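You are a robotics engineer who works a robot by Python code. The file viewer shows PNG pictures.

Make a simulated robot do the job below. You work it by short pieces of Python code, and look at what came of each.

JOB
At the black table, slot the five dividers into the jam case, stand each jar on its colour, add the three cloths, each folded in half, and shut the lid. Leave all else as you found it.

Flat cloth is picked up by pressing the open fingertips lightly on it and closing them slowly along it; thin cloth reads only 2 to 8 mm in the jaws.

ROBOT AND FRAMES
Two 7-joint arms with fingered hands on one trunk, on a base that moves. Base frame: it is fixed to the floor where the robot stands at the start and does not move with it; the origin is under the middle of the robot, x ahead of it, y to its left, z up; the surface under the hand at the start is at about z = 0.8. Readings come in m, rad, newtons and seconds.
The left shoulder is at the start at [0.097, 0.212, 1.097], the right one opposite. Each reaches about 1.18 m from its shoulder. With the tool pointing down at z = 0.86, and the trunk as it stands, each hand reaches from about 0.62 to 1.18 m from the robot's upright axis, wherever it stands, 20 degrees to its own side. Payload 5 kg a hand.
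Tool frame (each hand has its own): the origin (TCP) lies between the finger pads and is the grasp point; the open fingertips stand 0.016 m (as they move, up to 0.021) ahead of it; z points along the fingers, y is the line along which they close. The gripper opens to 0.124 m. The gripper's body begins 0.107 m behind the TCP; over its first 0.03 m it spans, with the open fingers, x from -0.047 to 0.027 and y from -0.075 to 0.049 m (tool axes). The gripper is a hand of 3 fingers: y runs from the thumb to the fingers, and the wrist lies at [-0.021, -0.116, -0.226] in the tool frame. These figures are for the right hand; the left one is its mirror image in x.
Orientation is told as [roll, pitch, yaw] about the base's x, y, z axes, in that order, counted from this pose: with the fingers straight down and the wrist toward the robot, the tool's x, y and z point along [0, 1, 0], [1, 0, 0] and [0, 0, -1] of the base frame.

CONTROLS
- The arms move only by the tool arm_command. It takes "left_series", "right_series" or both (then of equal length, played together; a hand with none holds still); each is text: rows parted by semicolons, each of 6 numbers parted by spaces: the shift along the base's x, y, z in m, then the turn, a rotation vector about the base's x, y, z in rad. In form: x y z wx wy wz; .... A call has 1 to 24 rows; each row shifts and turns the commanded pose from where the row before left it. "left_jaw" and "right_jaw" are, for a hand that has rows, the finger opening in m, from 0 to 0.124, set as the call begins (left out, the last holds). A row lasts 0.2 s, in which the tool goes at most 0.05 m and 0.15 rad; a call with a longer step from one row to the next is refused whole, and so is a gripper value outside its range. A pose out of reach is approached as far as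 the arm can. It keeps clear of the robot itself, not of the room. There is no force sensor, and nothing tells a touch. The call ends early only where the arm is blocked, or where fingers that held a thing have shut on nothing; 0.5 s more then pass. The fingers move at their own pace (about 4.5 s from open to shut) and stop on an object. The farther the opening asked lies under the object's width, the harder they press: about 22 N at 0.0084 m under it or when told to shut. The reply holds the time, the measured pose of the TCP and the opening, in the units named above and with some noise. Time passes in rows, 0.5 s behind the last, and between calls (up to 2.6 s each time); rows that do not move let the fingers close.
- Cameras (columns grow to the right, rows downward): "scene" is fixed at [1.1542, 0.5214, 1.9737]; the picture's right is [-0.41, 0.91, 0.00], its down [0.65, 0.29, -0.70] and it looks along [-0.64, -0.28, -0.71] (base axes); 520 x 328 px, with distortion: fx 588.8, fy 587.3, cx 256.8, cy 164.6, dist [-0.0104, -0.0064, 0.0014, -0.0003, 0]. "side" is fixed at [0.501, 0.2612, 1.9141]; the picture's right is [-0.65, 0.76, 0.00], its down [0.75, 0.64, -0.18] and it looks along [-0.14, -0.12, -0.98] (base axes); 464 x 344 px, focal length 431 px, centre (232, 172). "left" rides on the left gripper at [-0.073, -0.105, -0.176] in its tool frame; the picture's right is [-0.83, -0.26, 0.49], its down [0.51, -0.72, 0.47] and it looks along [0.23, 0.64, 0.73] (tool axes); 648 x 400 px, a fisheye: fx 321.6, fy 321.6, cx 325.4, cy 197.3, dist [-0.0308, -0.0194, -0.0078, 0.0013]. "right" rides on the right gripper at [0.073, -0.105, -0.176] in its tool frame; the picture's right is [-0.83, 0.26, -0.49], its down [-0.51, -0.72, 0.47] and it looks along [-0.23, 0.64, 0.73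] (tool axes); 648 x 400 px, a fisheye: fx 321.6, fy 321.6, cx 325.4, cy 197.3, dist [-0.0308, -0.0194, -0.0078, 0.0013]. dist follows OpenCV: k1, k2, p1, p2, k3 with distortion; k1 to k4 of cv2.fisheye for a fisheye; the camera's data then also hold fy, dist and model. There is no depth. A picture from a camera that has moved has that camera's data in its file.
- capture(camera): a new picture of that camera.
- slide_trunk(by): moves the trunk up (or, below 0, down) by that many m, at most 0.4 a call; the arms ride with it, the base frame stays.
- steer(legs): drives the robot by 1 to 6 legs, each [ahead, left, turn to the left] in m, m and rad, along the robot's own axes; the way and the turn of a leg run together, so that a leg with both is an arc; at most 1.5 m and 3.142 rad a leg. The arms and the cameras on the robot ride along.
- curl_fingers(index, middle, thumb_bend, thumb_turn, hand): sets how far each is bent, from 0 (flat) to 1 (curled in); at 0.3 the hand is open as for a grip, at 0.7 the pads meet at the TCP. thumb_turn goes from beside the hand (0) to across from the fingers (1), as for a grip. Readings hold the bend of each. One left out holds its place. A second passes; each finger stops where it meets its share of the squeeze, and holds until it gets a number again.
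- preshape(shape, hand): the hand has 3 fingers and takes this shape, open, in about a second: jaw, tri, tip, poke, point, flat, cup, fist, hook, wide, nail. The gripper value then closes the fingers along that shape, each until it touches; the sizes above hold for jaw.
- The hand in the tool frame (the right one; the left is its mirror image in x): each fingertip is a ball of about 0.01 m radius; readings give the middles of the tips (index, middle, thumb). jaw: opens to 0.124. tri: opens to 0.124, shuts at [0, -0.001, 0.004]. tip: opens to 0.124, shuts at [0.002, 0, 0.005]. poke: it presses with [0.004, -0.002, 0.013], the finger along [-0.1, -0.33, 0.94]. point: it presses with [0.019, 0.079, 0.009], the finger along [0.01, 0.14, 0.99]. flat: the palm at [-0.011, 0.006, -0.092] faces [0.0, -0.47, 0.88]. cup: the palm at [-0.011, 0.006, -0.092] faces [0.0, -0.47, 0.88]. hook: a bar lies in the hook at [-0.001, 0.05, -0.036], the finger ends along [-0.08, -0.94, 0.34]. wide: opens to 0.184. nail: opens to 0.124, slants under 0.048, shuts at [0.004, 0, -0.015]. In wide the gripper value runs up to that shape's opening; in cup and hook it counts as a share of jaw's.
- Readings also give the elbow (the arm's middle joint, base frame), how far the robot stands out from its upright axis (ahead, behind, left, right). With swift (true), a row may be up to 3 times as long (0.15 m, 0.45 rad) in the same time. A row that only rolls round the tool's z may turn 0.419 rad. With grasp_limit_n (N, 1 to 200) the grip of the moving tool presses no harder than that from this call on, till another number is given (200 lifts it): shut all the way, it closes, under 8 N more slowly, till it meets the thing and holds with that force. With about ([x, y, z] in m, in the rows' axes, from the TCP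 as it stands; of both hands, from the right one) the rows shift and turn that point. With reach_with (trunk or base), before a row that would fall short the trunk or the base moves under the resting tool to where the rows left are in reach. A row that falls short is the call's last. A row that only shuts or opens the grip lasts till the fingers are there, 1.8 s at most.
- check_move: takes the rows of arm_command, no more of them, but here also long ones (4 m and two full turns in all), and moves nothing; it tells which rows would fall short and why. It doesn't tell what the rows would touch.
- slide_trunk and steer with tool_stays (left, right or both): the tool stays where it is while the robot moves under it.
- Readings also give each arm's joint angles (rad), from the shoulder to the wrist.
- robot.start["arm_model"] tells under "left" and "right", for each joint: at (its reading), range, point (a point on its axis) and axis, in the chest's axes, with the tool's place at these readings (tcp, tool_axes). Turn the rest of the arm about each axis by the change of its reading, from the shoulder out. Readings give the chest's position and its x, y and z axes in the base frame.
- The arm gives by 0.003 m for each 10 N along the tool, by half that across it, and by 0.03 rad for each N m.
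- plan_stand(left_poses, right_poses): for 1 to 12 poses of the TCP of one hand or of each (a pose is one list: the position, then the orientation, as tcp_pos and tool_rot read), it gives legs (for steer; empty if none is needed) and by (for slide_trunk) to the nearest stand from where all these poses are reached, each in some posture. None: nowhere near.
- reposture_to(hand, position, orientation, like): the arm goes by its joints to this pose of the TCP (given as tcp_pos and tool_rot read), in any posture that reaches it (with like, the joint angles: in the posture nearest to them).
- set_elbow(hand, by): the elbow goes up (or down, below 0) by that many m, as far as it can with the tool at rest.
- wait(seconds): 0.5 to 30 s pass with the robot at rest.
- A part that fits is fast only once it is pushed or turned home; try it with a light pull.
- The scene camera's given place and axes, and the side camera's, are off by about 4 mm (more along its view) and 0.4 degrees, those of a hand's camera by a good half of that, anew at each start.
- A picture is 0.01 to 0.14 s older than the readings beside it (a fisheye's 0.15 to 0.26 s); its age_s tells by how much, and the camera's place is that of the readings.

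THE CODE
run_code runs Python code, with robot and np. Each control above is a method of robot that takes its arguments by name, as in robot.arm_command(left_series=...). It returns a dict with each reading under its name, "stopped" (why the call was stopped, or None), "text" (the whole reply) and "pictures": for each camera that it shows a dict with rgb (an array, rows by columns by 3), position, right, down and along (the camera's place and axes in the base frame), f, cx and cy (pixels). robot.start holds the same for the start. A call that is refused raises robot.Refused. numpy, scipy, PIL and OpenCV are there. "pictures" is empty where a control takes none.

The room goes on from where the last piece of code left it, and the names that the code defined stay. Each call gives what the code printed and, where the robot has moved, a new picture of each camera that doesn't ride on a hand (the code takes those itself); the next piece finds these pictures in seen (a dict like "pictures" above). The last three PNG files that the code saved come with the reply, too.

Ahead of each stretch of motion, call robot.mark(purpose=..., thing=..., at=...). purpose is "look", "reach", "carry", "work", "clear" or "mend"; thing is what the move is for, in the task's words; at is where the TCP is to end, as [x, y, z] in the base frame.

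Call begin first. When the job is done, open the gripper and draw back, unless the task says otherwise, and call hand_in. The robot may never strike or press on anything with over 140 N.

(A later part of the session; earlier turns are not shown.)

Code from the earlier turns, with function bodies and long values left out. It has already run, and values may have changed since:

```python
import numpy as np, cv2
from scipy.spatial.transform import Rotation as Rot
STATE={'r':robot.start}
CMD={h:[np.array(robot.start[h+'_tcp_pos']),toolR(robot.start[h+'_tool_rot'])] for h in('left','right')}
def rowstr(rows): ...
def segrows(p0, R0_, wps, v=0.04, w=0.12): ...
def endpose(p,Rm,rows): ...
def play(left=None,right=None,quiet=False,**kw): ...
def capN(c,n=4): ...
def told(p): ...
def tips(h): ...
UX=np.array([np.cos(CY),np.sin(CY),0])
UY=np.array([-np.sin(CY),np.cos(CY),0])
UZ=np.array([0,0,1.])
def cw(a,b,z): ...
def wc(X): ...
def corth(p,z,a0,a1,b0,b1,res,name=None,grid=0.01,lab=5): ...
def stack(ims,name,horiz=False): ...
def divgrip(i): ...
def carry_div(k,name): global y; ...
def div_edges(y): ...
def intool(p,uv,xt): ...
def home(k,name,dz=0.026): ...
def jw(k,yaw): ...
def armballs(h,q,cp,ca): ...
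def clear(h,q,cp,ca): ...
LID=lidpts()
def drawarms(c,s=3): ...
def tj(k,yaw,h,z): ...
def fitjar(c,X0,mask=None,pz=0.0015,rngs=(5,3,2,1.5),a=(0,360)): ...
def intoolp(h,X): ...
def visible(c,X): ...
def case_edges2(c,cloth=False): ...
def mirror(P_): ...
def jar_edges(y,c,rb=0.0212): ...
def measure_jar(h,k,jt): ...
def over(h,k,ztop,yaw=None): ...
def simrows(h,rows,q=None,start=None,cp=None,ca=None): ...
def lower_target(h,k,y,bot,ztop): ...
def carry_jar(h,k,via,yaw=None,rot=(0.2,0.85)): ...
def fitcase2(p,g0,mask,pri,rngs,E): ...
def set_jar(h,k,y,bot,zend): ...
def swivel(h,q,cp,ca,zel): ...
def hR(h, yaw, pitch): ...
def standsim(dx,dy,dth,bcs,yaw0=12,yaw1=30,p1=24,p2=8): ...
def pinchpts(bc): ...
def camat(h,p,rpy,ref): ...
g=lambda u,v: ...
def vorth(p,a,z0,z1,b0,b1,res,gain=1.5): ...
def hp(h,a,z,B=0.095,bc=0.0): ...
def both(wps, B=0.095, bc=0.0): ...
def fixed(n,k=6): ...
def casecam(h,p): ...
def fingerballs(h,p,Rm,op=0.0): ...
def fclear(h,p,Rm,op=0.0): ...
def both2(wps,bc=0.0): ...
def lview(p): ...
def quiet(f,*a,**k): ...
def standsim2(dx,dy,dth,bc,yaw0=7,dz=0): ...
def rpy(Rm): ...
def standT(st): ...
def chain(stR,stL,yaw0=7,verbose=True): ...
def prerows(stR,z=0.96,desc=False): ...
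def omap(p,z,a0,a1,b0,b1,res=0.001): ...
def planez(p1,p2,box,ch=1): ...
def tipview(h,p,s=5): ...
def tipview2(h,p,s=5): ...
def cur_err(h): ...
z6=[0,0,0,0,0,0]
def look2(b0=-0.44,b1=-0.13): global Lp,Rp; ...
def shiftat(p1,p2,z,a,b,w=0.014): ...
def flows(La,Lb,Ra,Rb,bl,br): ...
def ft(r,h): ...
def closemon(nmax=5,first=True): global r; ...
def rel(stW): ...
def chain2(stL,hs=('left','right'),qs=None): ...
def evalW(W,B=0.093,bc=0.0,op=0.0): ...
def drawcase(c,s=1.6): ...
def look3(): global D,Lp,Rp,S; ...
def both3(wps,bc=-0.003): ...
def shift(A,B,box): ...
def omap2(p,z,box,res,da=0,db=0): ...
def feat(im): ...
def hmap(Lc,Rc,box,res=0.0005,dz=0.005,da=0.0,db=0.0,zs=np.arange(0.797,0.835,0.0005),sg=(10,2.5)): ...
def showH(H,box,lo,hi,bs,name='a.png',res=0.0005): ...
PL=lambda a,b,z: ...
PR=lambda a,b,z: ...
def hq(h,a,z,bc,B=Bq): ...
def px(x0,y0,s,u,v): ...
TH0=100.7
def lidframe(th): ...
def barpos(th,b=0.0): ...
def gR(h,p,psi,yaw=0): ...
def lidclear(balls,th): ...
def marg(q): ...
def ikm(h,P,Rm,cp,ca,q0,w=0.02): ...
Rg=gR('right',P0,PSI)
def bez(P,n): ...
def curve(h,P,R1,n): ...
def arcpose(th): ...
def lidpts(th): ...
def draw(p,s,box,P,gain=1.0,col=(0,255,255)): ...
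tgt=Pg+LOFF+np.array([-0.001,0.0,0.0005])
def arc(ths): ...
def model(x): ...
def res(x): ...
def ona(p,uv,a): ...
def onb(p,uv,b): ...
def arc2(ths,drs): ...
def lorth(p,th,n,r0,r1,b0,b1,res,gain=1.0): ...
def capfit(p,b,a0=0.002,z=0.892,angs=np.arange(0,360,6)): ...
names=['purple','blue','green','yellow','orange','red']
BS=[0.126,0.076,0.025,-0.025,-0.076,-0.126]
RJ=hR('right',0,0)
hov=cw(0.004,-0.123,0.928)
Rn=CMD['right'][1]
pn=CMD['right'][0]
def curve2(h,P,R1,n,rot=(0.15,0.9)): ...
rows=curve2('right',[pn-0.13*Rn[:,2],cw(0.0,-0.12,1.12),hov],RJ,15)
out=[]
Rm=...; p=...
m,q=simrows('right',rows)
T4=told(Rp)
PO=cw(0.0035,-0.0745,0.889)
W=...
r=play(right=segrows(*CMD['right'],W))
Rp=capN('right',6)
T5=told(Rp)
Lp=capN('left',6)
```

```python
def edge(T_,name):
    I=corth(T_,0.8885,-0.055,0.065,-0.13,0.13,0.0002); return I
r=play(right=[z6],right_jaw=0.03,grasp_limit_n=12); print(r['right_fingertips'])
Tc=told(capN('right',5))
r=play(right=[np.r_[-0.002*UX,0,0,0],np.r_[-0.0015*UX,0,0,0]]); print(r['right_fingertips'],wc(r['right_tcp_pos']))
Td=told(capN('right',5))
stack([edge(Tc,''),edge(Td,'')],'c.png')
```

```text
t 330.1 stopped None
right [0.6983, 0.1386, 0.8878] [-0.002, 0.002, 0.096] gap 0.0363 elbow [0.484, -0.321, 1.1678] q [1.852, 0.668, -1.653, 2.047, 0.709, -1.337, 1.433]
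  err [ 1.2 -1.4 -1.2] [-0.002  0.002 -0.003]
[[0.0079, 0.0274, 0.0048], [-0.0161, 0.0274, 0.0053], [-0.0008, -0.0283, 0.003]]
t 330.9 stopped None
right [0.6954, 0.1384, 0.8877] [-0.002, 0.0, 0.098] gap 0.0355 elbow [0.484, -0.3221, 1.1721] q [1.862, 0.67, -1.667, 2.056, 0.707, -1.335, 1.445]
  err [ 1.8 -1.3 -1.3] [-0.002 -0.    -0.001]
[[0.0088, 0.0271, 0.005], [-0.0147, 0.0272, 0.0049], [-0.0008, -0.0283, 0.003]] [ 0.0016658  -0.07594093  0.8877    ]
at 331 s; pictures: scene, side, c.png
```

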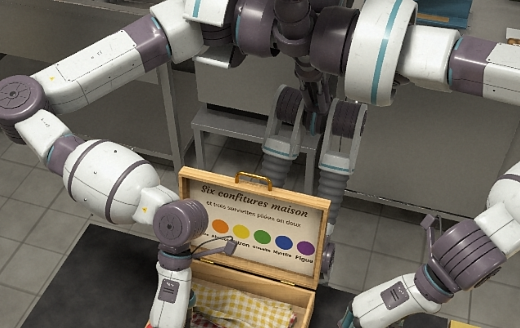

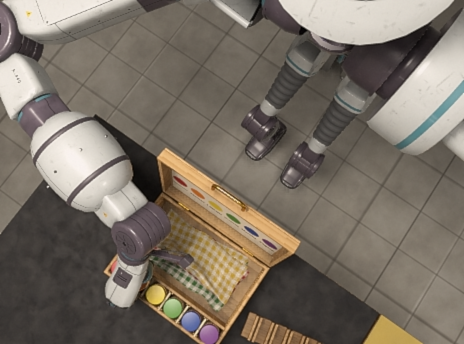

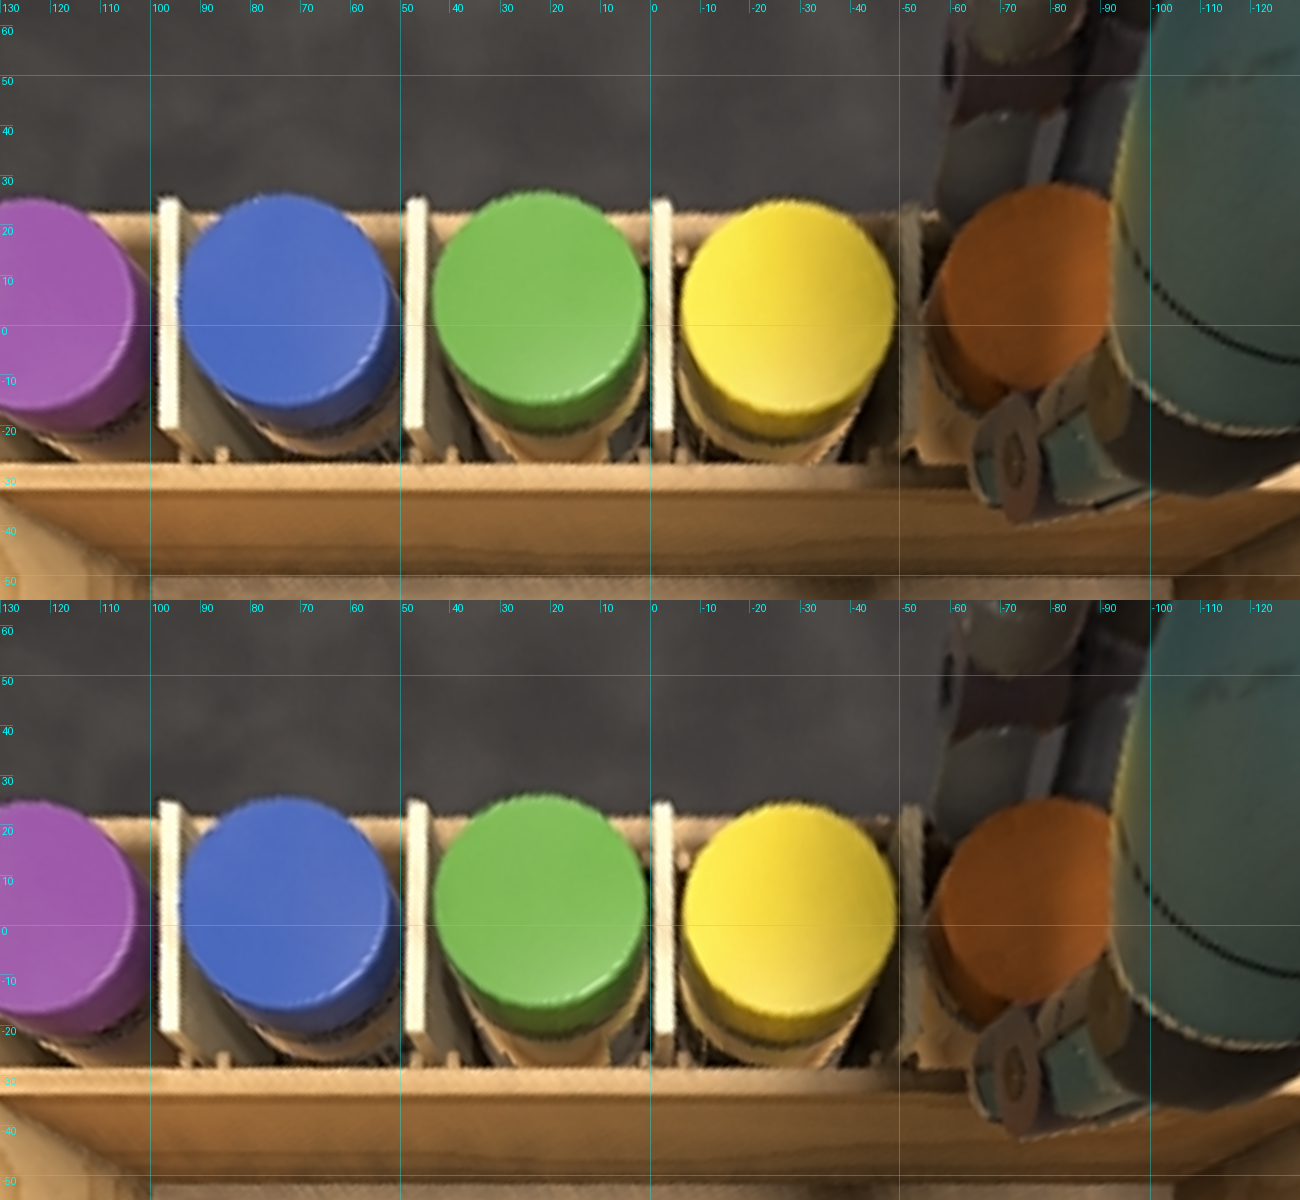

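```python
r=play(right=[z6],right_jaw=0.057)
Te=told(capN('right',6))
PG=cw(0.0025,0.0265,0.889)
stack([edge(Td,''),edge(Te,'')],'c.png')
for n,b in list(zip(names,BS))[:5]: print(n,capfit(Te,b,0.004,0.8885,np.r_[-60:100:5]))
```

```text
t 332.3 stopped None
right [0.6954, 0.1382, 0.8878] [-0.002, 0.0, 0.098] gap 0.0551 elbow [0.484, -0.3221, 1.1721] q [1.862, 0.67, -1.667, 2.054, 0.709, -1.335, 1.445]
  err [ 1.8 -1.5 -1.2] [-0.002 -0.    -0.001]
purple [  4.47 124.51  21.2 ]
blue [ 4.93 73.93 21.37]
green [ 4.19 22.8  22.56]
yellow [  2.47 -27.54  22.42]
orange [  3.39 -79.09  21.12]
at 332 s; pictures: scene, side, c.png
```

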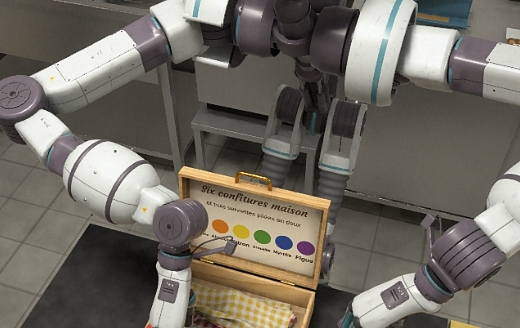

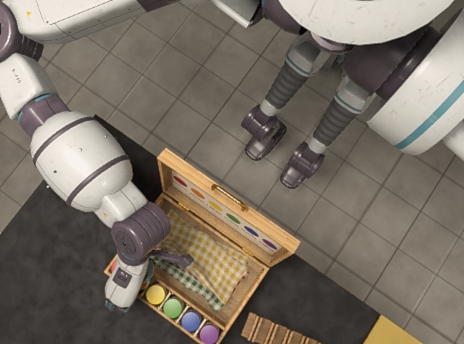

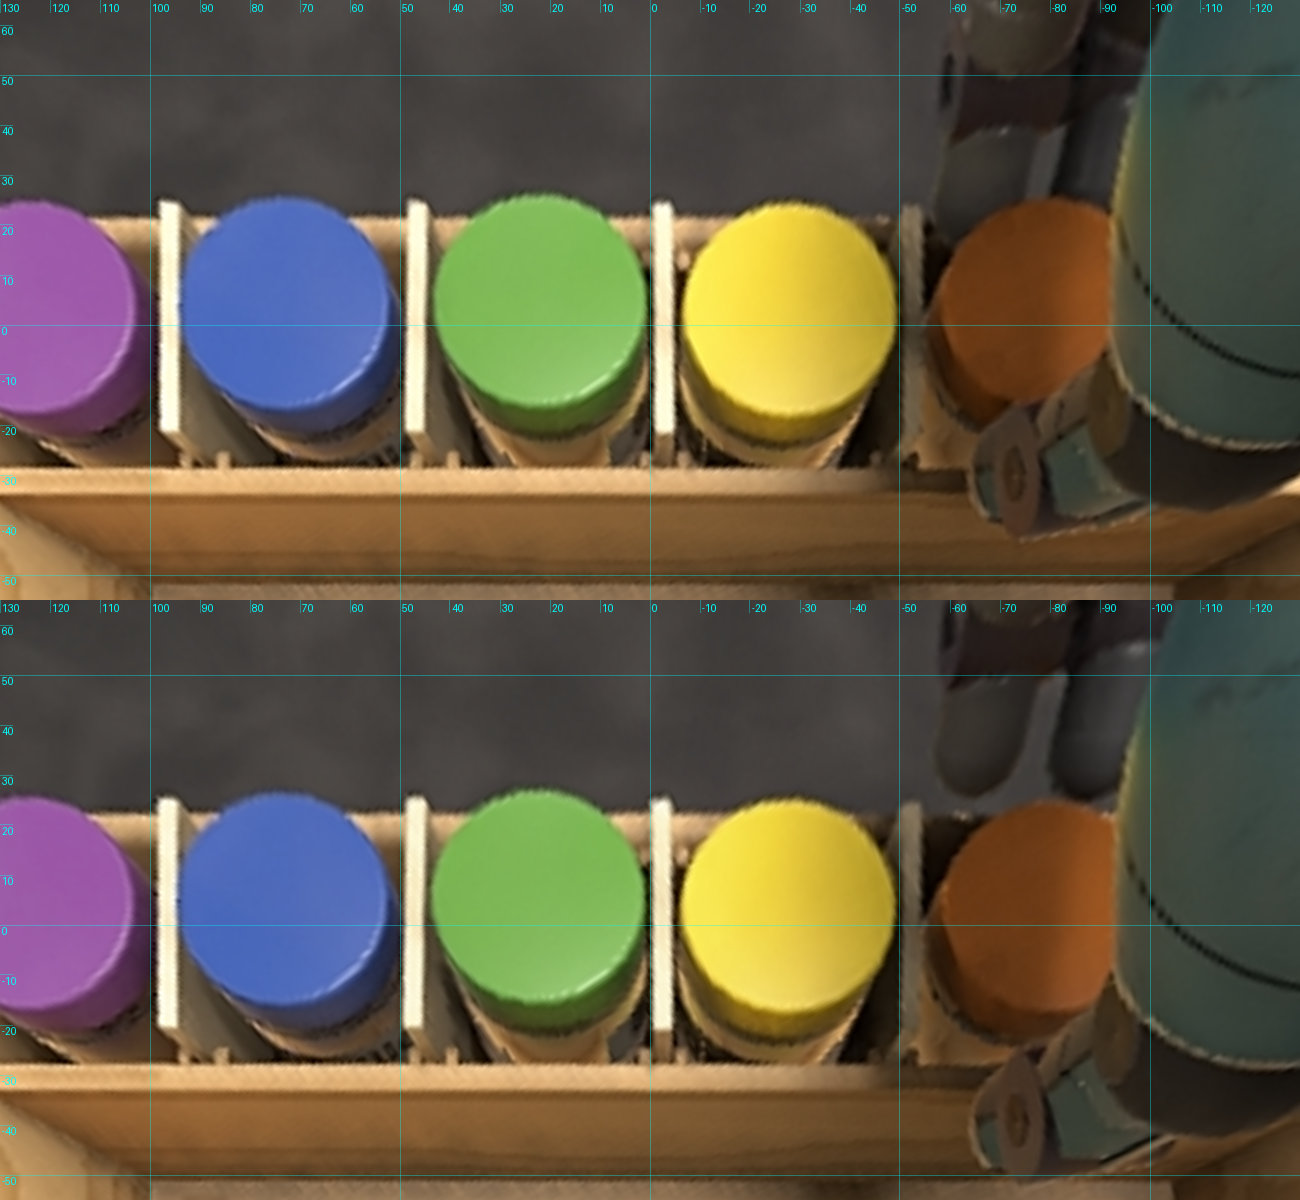

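```python
def nudge(name,b,a=0.003,n=4,sh=0.0035):
    P=cw(a,b,0.889); robot.mark(purpose='mend',thing=name+' jar',at=[float(x) for x in P-sh*UX])
    p0=CMD['right'][0]; W=[]
    for t in np.linspace(0,1,n+1)[1:]:
        s=0.5*t+0.5*t*t*(3-2*t); x=p0+(P-p0)*s; x=x+(a-wc(x)[0])*UX*min(1,2*t); W.append((x+0.006*np.sin(np.pi*t)*UZ,RJ,1))
    r=play(right=segrows(*CMD['right'],W),right_jaw=0.061,quiet=True)
    T_=told(capN('right',4)); f=capfit(T_,b-0.004,0.004,0.8885,np.r_[-20:170:5]); tp=np.array([wc(t) for t in tips('right')])
    print(name,'cap',f,'tips mid a %.4f fingers b %.4f z %.4f'%((tp[:2,0].mean()+tp[2,0])/2,tp[:2,1].mean(),tp[:,2].mean()),r['stopped'])
    return T_,f,tp
def slide(sh=0.0035):
    r=play(right=[z6],right_jaw=0.03,grasp_limit_n=12,quiet=True); g=r['right_finger_gap']
    r=play(right=[np.r_[-0.57*sh*UX,0,0,0],np.r_[-0.43*sh*UX,0,0,0]],quiet=True)
    T1=told(capN('right',3))
    r=play(right=[z6],right_jaw=0.057,quiet=True); print('gap',g,r['right_finger_gap'])
    return T1,told(capN('right',6))
Ta,f,tp=nudge('green',0.027)
assert abs(f[0]/1000-(tp[:2,0].mean()+tp[2,0])/2)<0.0025 and abs(f[1]/1000-tp[:2,1].mean())<0.004
Tb,Tc=slide()
stack([corth(t,0.8885,-0.045,0.055,-0.03,0.17,0.00018) for t in(Ta,Tb,Tc)],'c.png')
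```

```text
green cap [ 5.29 27.12 20.7 ] tips mid a 0.0038 fingers b 0.0223 z 0.8831 None
Traceback (most recent call last):
  File "code177", line 17, in <module>
    assert abs(f[0]/1000-(tp[:2,0].mean()+tp[2,0])/2)<0.0025 and abs(f[1]/1000-tp[:2,1].mean())<0.004
           ^^^^^^^^^^^^^^^^^^^^^^^^^^^^^^^^^^^^^^^^^^^^^^^^^^^^^^^^^^^^^^^^^^^^^^^^^^^^^^^^^^^^^^^^^^
AssertionError
at 334 s; pictures: scene, side
```

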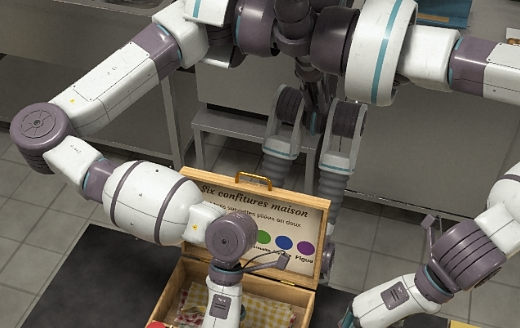

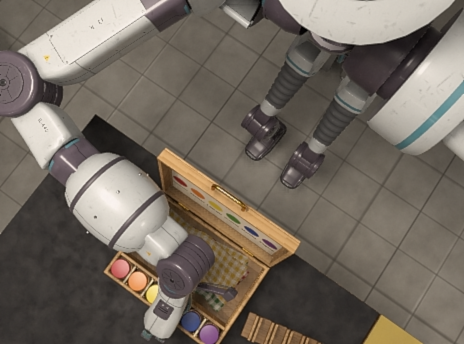

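```python
Ta=told(capN('right',6))
stack([corth(Ta,0.8885,-0.05,0.06,-0.03,0.17,0.00016)],'c.png')
print([np.round(wc(t),4) for t in tips('right')],wc(STATE['r']['right_tcp_pos']))
for n,b in list(zip(names,BS))[:3]: print(n,capfit(Ta,b,0.004,0.8885,np.r_[-20:170:5]))
```

```text
[array([0.0446, 0.0353, 0.8823]), array([0.0443, 0.0093, 0.8834]), array([-0.0369,  0.0267,  0.8836])] [0.00402505 0.02622992 0.8882    ]
purple [  3.78 128.19  21.11]
blue [ 5.3  79.32 20.52]
green [ 5.23 27.07 20.75]
at 334 s; pictures: c.png
```

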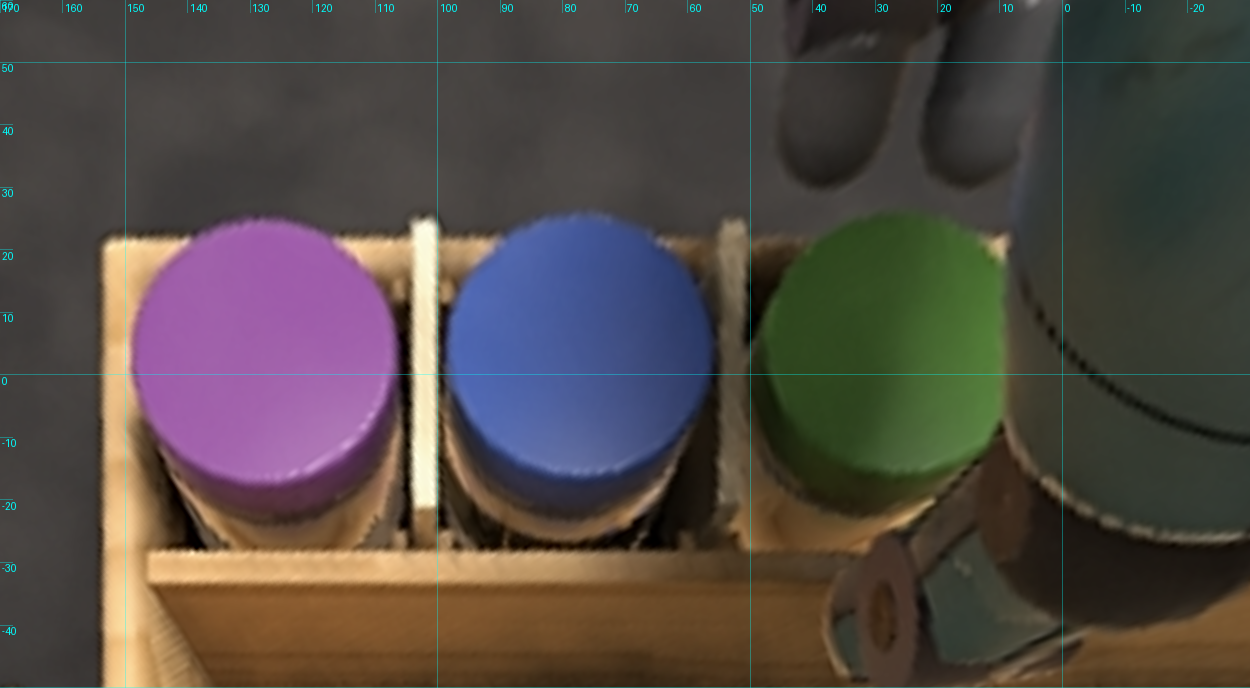

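```python
def slide(db=0.0,da=0.0,sh=0.0035):
    first=[np.r_[db*UY+da*UX,0,0,0],z6] if abs(db)+abs(da)>0.0008 else [z6]
    r=play(right=first,right_jaw=0.03,grasp_limit_n=12,quiet=True); g=r['right_finger_gap']
    if g>0.039: r=play(right=[z6],quiet=True); g=(g,r['right_finger_gap'])
    r=play(right=[np.r_[-0.57*sh*UX,0,0,0],np.r_[-0.43*sh*UX,0,0,0]],quiet=True)
    T1=told(capN('right',3))
    r=play(right=[z6],right_jaw=0.057,quiet=True); print('gap',g,r['right_finger_gap'])
    return T1,told(capN('right',6))
Tb,Tc=slide(0.0035,0.0005)
stack([corth(t,0.8885,-0.04,0.04,-0.03,0.17,0.00016) for t in(Ta,Tb,Tc)],'c.png')
for n,b in list(zip(names,BS))[:3]: print(n,capfit(Tc,b,0.004,0.8885,np.r_[-20:170:5]))
```

```text
gap 0.0385 0.0562
purple [  4.98 124.57  21.2 ]
blue [ 6.56 76.66 20.12]
green [ 7.42 29.63 20.42]
at 337 s; pictures: scene, side, c.png
```

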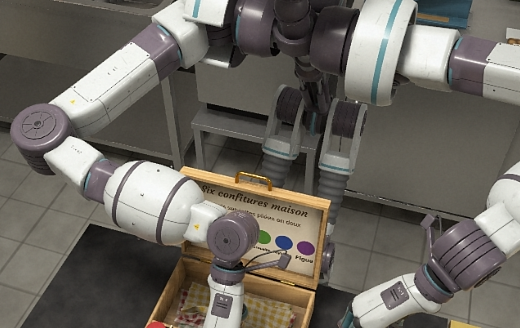

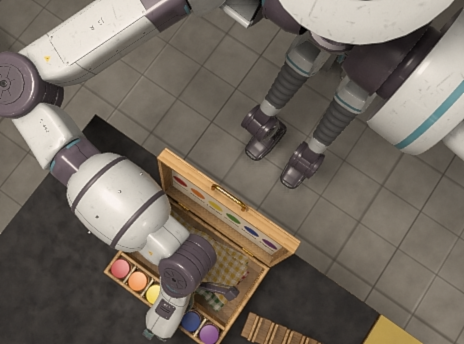

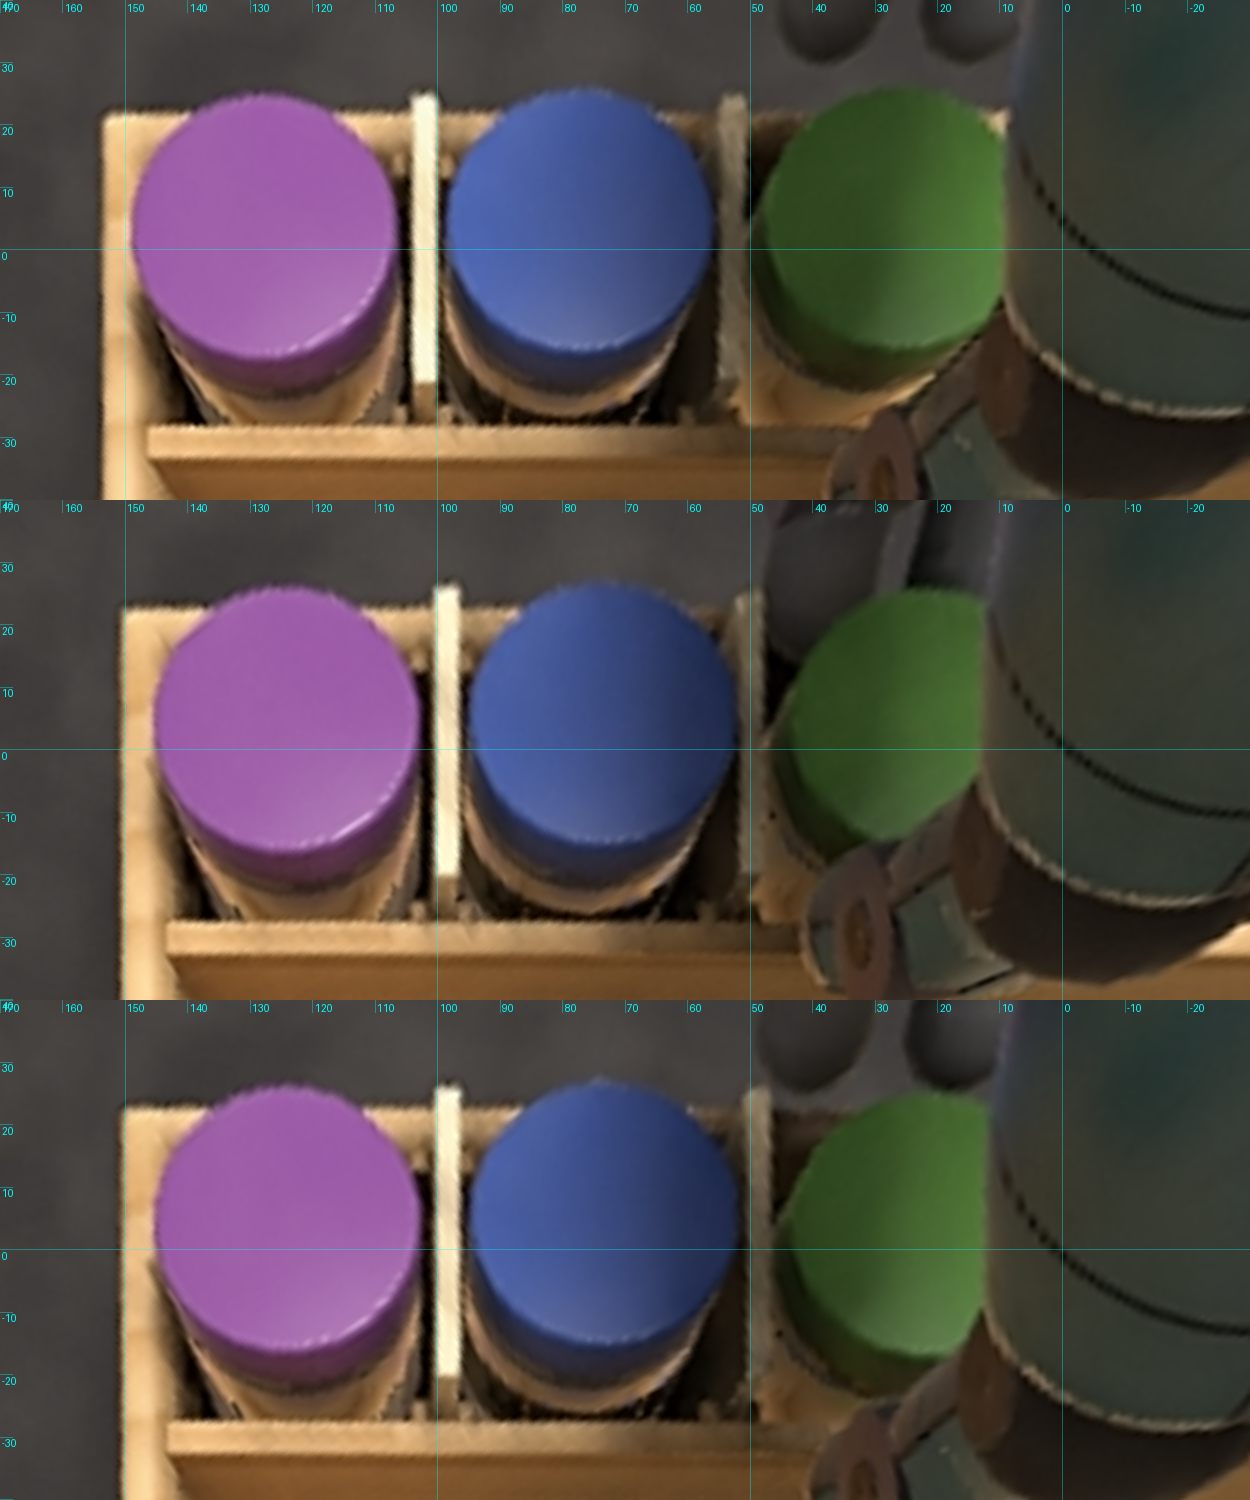

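```python
Ta,f,tp=nudge('blue',0.0795,a=0.0033,n=3)
corth(Ta,0.8885,-0.05,0.06,0.02,0.18,0.00014).save('c.png')
print(capfit(Ta,0.125,0.004,0.8885,np.r_[-90:170:5]))
```

```text
blue cap [ 7.39 78.73 19.78] tips mid a 0.0033 fingers b 0.0754 z 0.8834 None
[  5.72 125.32  21.19]
at 338 s; pictures: scene, side, c.png
```

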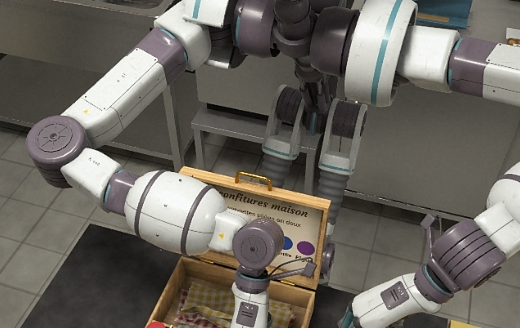

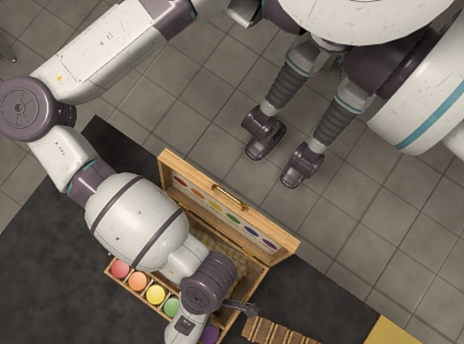

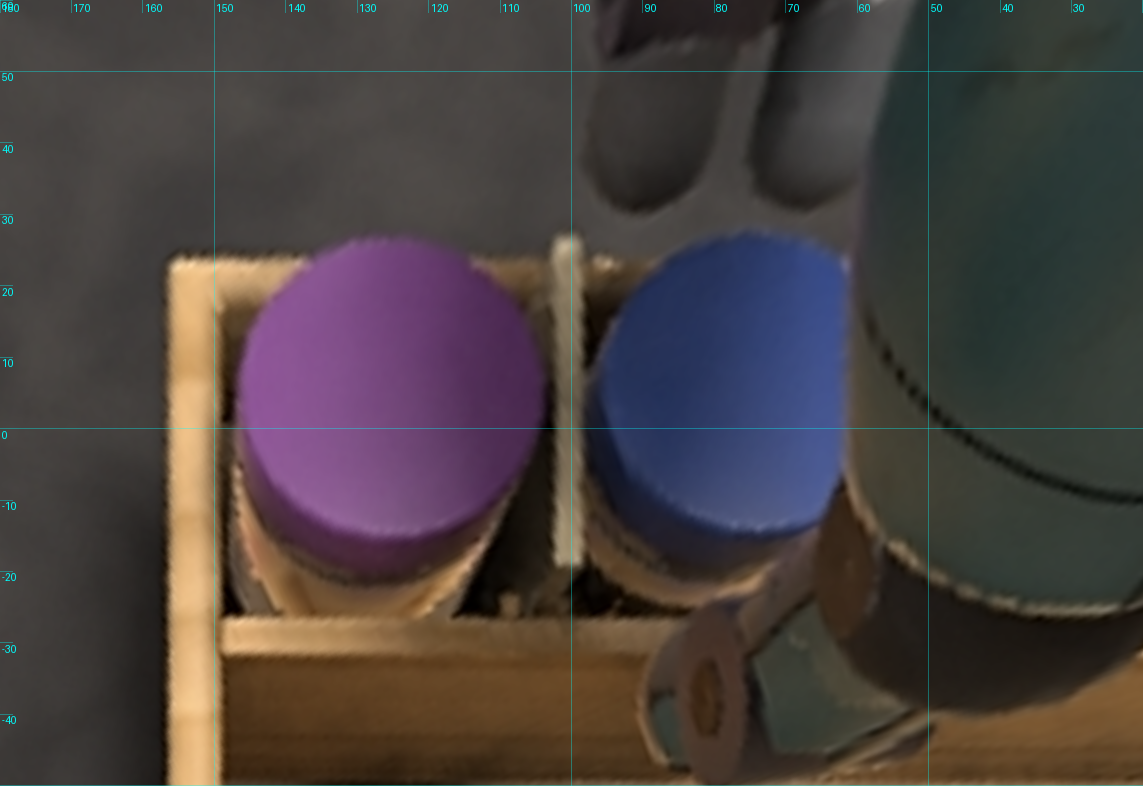

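```python
Tb,Tc=slide(0.0,0.003)
stack([corth(t,0.8885,-0.035,0.04,0.02,0.18,0.00014) for t in(Ta,Tb,Tc)],'c.png')
```

```text
gap (0.0392, 0.0363) 0.0562
at 342 s; pictures: scene, side, c.png
```

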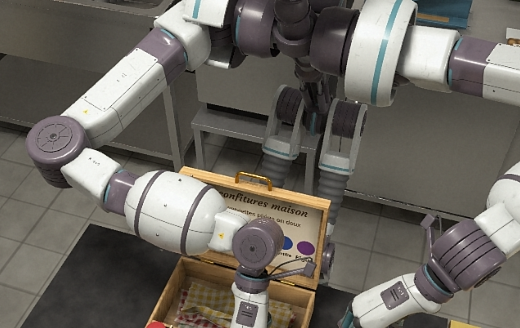

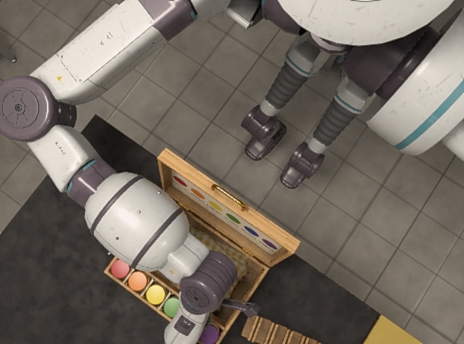

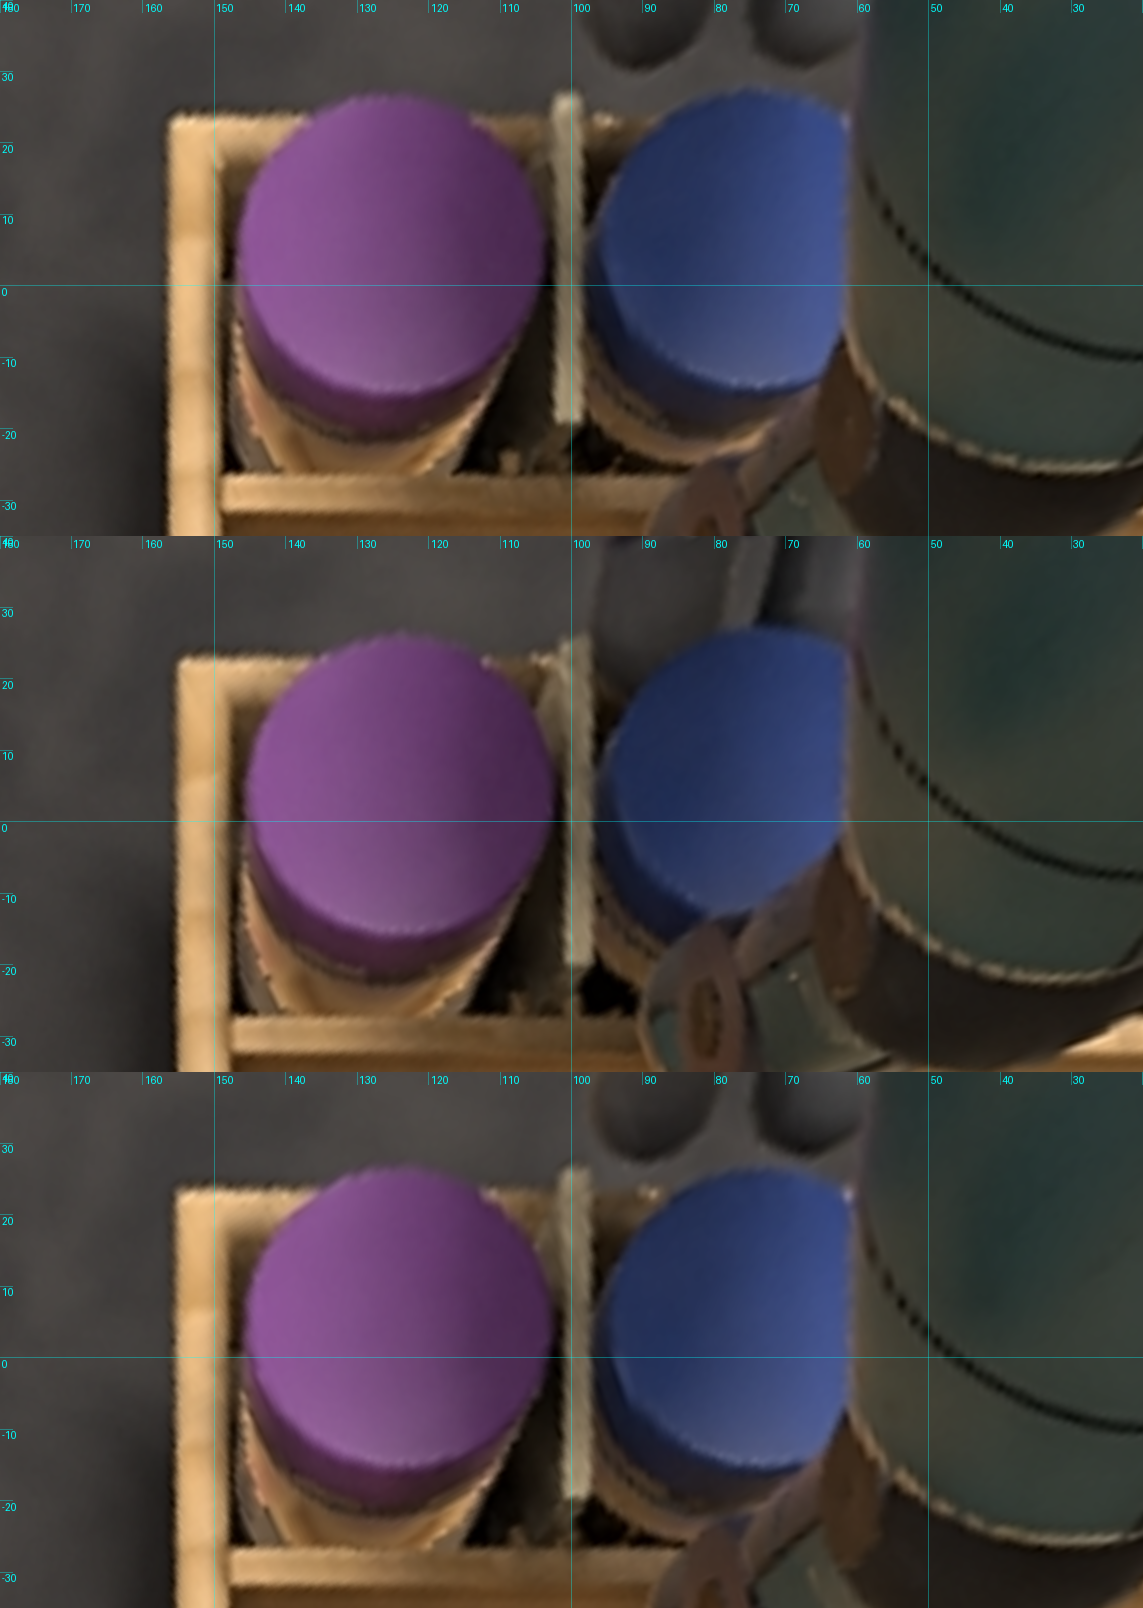

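```python
r=STATE['r']; cp,ca=np.array(r['chest position']),r['chest axes']
pre2=tgt-0.075*Rg[:,2]; pn=CMD['right'][0]
rows=curve2('right',[pn+0.16*UZ+0.01*UX,pre2-0.05*Rg[:,2]+0.05*UX,pre2],Rg,14,rot=(0.12,0.85))
print(np.round(np.linalg.norm(np.array(rows)[:,:3],axis=1),3),np.round(np.array(rows)[:3,:3],4))
p,Rm=CMD['right']; out=[]
for i,row in enumerate(rows):
    p,Rm=endpose(p,Rm,[row]); out.append(min(np.linalg.norm(LID-c,axis=1).min()-rr for c,rr in fingerballs('right',p,Rm,0.057)))
m,q=simrows('right',rows); print(min(out))
assert m>0.03 and min(out)>0.03
robot.mark(purpose='reach',thing='lid',at=[float(x) for x in tgt])
r=play(right=rows)
D=fixed('side',10); Rp=capN('right',6); Lp=capN('left',8)
for n,b in zip(names,BS): print(n,capfit(D,b))
stack([corth(D,0.892,-0.04,0.05,-0.17,0.17,0.00025),corth(told(Lp),0.892,-0.04,0.05,-0.17,0.17,0.00025)],'b.png')
draw(told(Rp),4,(120,60,450,370),[x+0.003*UX for x in lidpts(TH0)]+list(tips('right'))).save('a.png')
```

```text
[0.018 0.026 0.033 0.04  0.045 0.047 0.047 0.044 0.039 0.032 0.025 0.018
 0.013 0.009] [[ 0.0004 -0.0003  0.018 ]
 [-0.0017 -0.0018  0.026 ]
 [-0.0055 -0.0043  0.0326]]
right 14 rows e0.000 elb [ 0.52 -0.27  1.31] q [ 2.16  0.53 -1.16  2.24  1.72 -1.84  1.68] up 0.150 fore 0.057 wr 0.066 hand 0.111 cam 0.116
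0.0707262957817683
t 345.0 stopped None
right [0.4626, 0.1849, 1.1975] [0.07, 0.421, 0.099] gap 0.0562 elbow [0.4989, -0.283, 1.351] q [2.278, 0.574, -1.286, 2.239, 1.758, -1.717, 1.653]
  err [ 1.1 -1.1 -1.1] [-0.     0.002 -0.001]
purple [  1.14 126.1   20.81]
blue [ 1.9  77.29 21.69]
green [ 1.27 26.48 21.9 ]
yellow [  0.25 -24.79  21.03]
orange [ 6.000e-02 -7.676e+01  2.080e+01]
red [   2.21 -126.84   21.69]
at 345 s; pictures: scene, side, b.png, a.png
```

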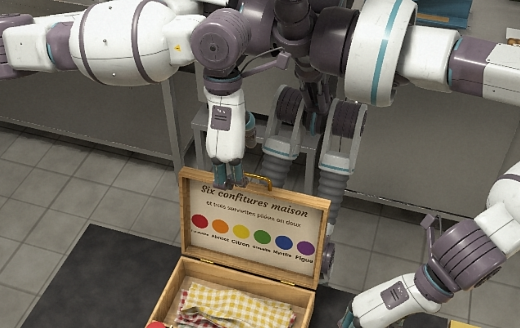

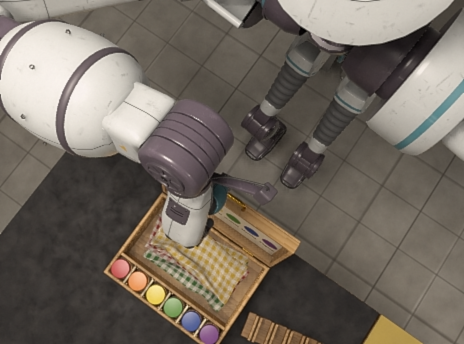

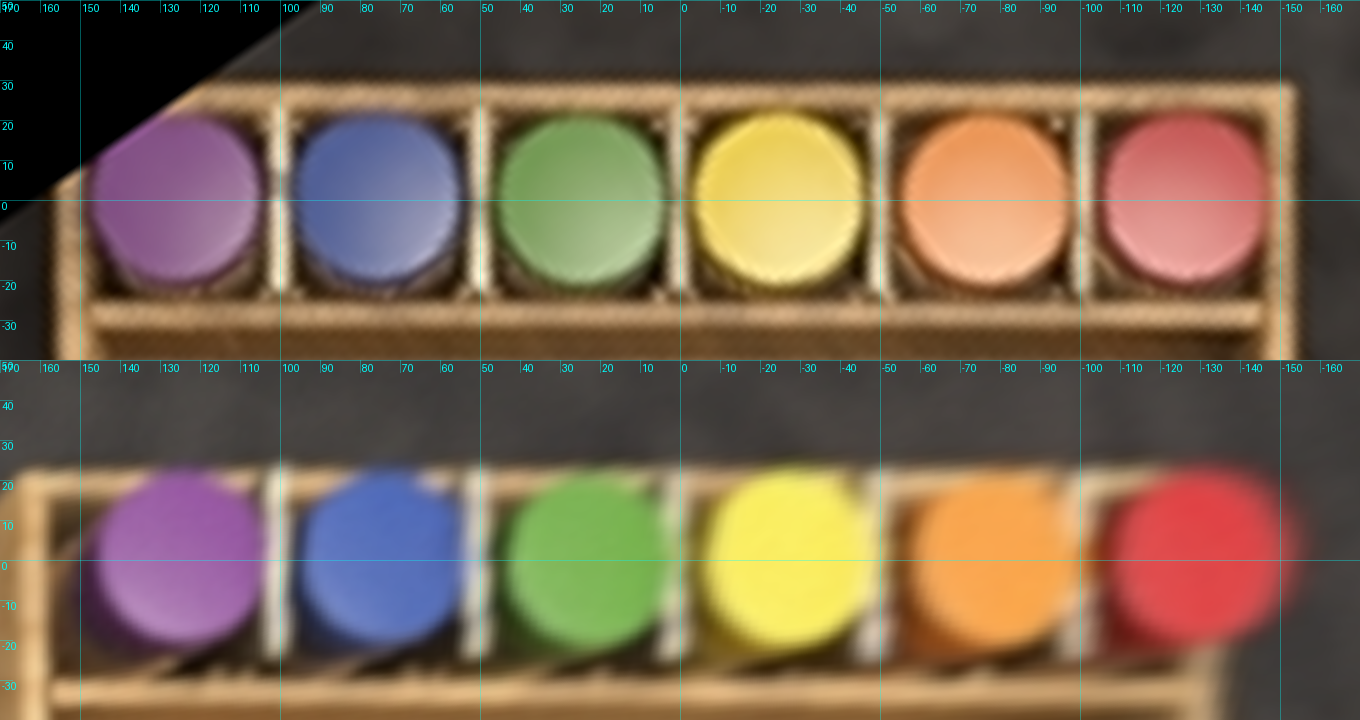

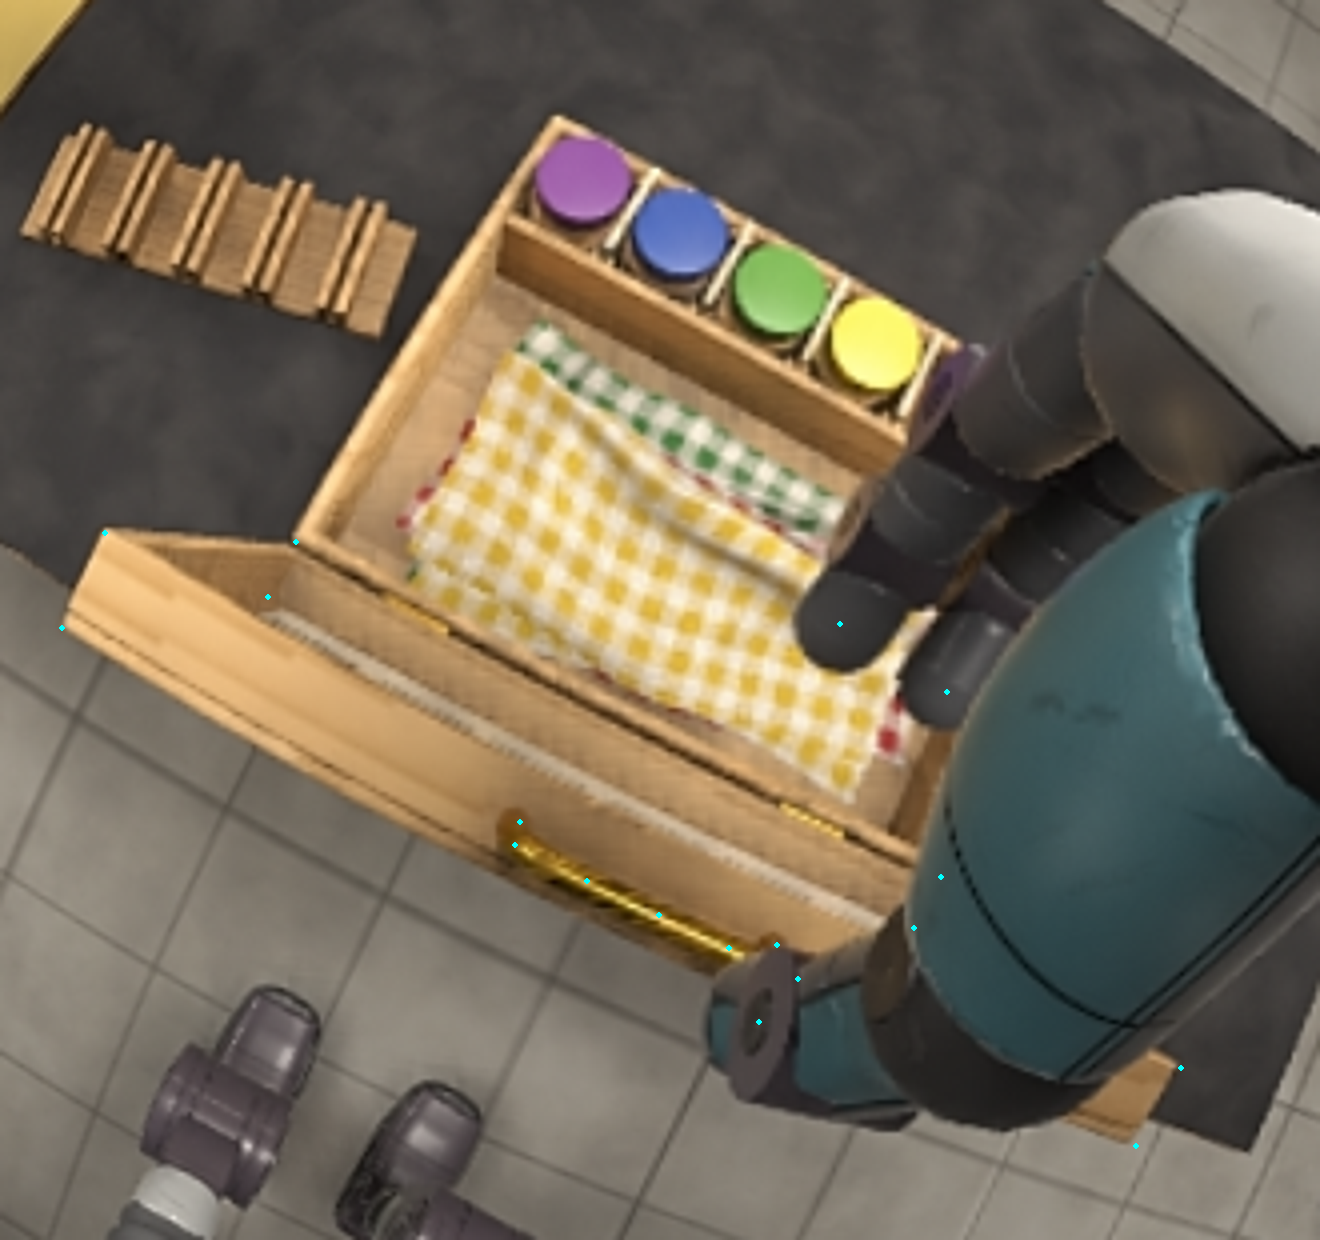

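```python
p0=CMD['right'][0]
r=play(right=segrows(*CMD['right'],[(p0+(tgt-p0)*s,Rg,1) for s in(0.12,0.3,0.5,0.7,0.85,0.95,1.0)]),right_jaw=0.02)
print(wc(r['right_tcp_pos']))
assert r['stopped'] is None and np.linalg.norm(np.array(r['right_tcp_pos'])-tgt)<0.0035
robot.mark(purpose='work',thing='lid',at=[float(x) for x in arcpose(0)[0]])
ths=[100.2,98.3,94.5,89,82,74.5,67,59.5,52,44.5,37,30,23.5,17.5,12.5,8.8,6.3,4.7,3.6,2.8]
drs=[0,0,-0.0005,-0.001,-0.0015,-0.002]+[-0.002]*14
r=play(right=arc2(ths,drs),right_jaw=0.012)
print(r['right_fingertips'])
Lp=capN('left',6);Rp=capN('right',6)
vorth(told(Rp),0.038,0.79,0.93,-0.17,0.17,0.00025,1.6).save('c.png')
draw(told(Rp),3,(40,60,480,400),list(tips('right')),1.3).save('e.png'); draw(told(Lp),5,(320,60,590,250),[]).save('f.png')
```

```text
t 346.8 stopped None
right [0.4319, 0.1863, 1.1292] [0.07, 0.423, 0.099] gap 0.0204 elbow [0.5081, -0.282, 1.3172] q [2.197, 0.572, -1.346, 2.363, 1.655, -1.67, 1.758]
  err [ 1.2 -1.9 -1. ] [-0.     0.004 -0.001]
[-0.25577392 -0.00210702  1.1292    ]
t 351.1 stopped None
right [0.7477, 0.2185, 0.8982] [0.068, 1.063, 0.094] gap 0.0118 elbow [0.5591, -0.095, 1.16] q [1.861, 0.168, -1.546, 0.942, 1.745, -1.744, 0.771]
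  err [ 1.8 -1.  -1.2] [-0.001 -0.001 -0.004]
[[0.0078, 0.015, 0.0053], [-0.0158, 0.0147, 0.0038], [-0.0006, -0.0179, 0.0046]]
at 351 s; pictures: scene, side, c.png, e.png, f.png
```

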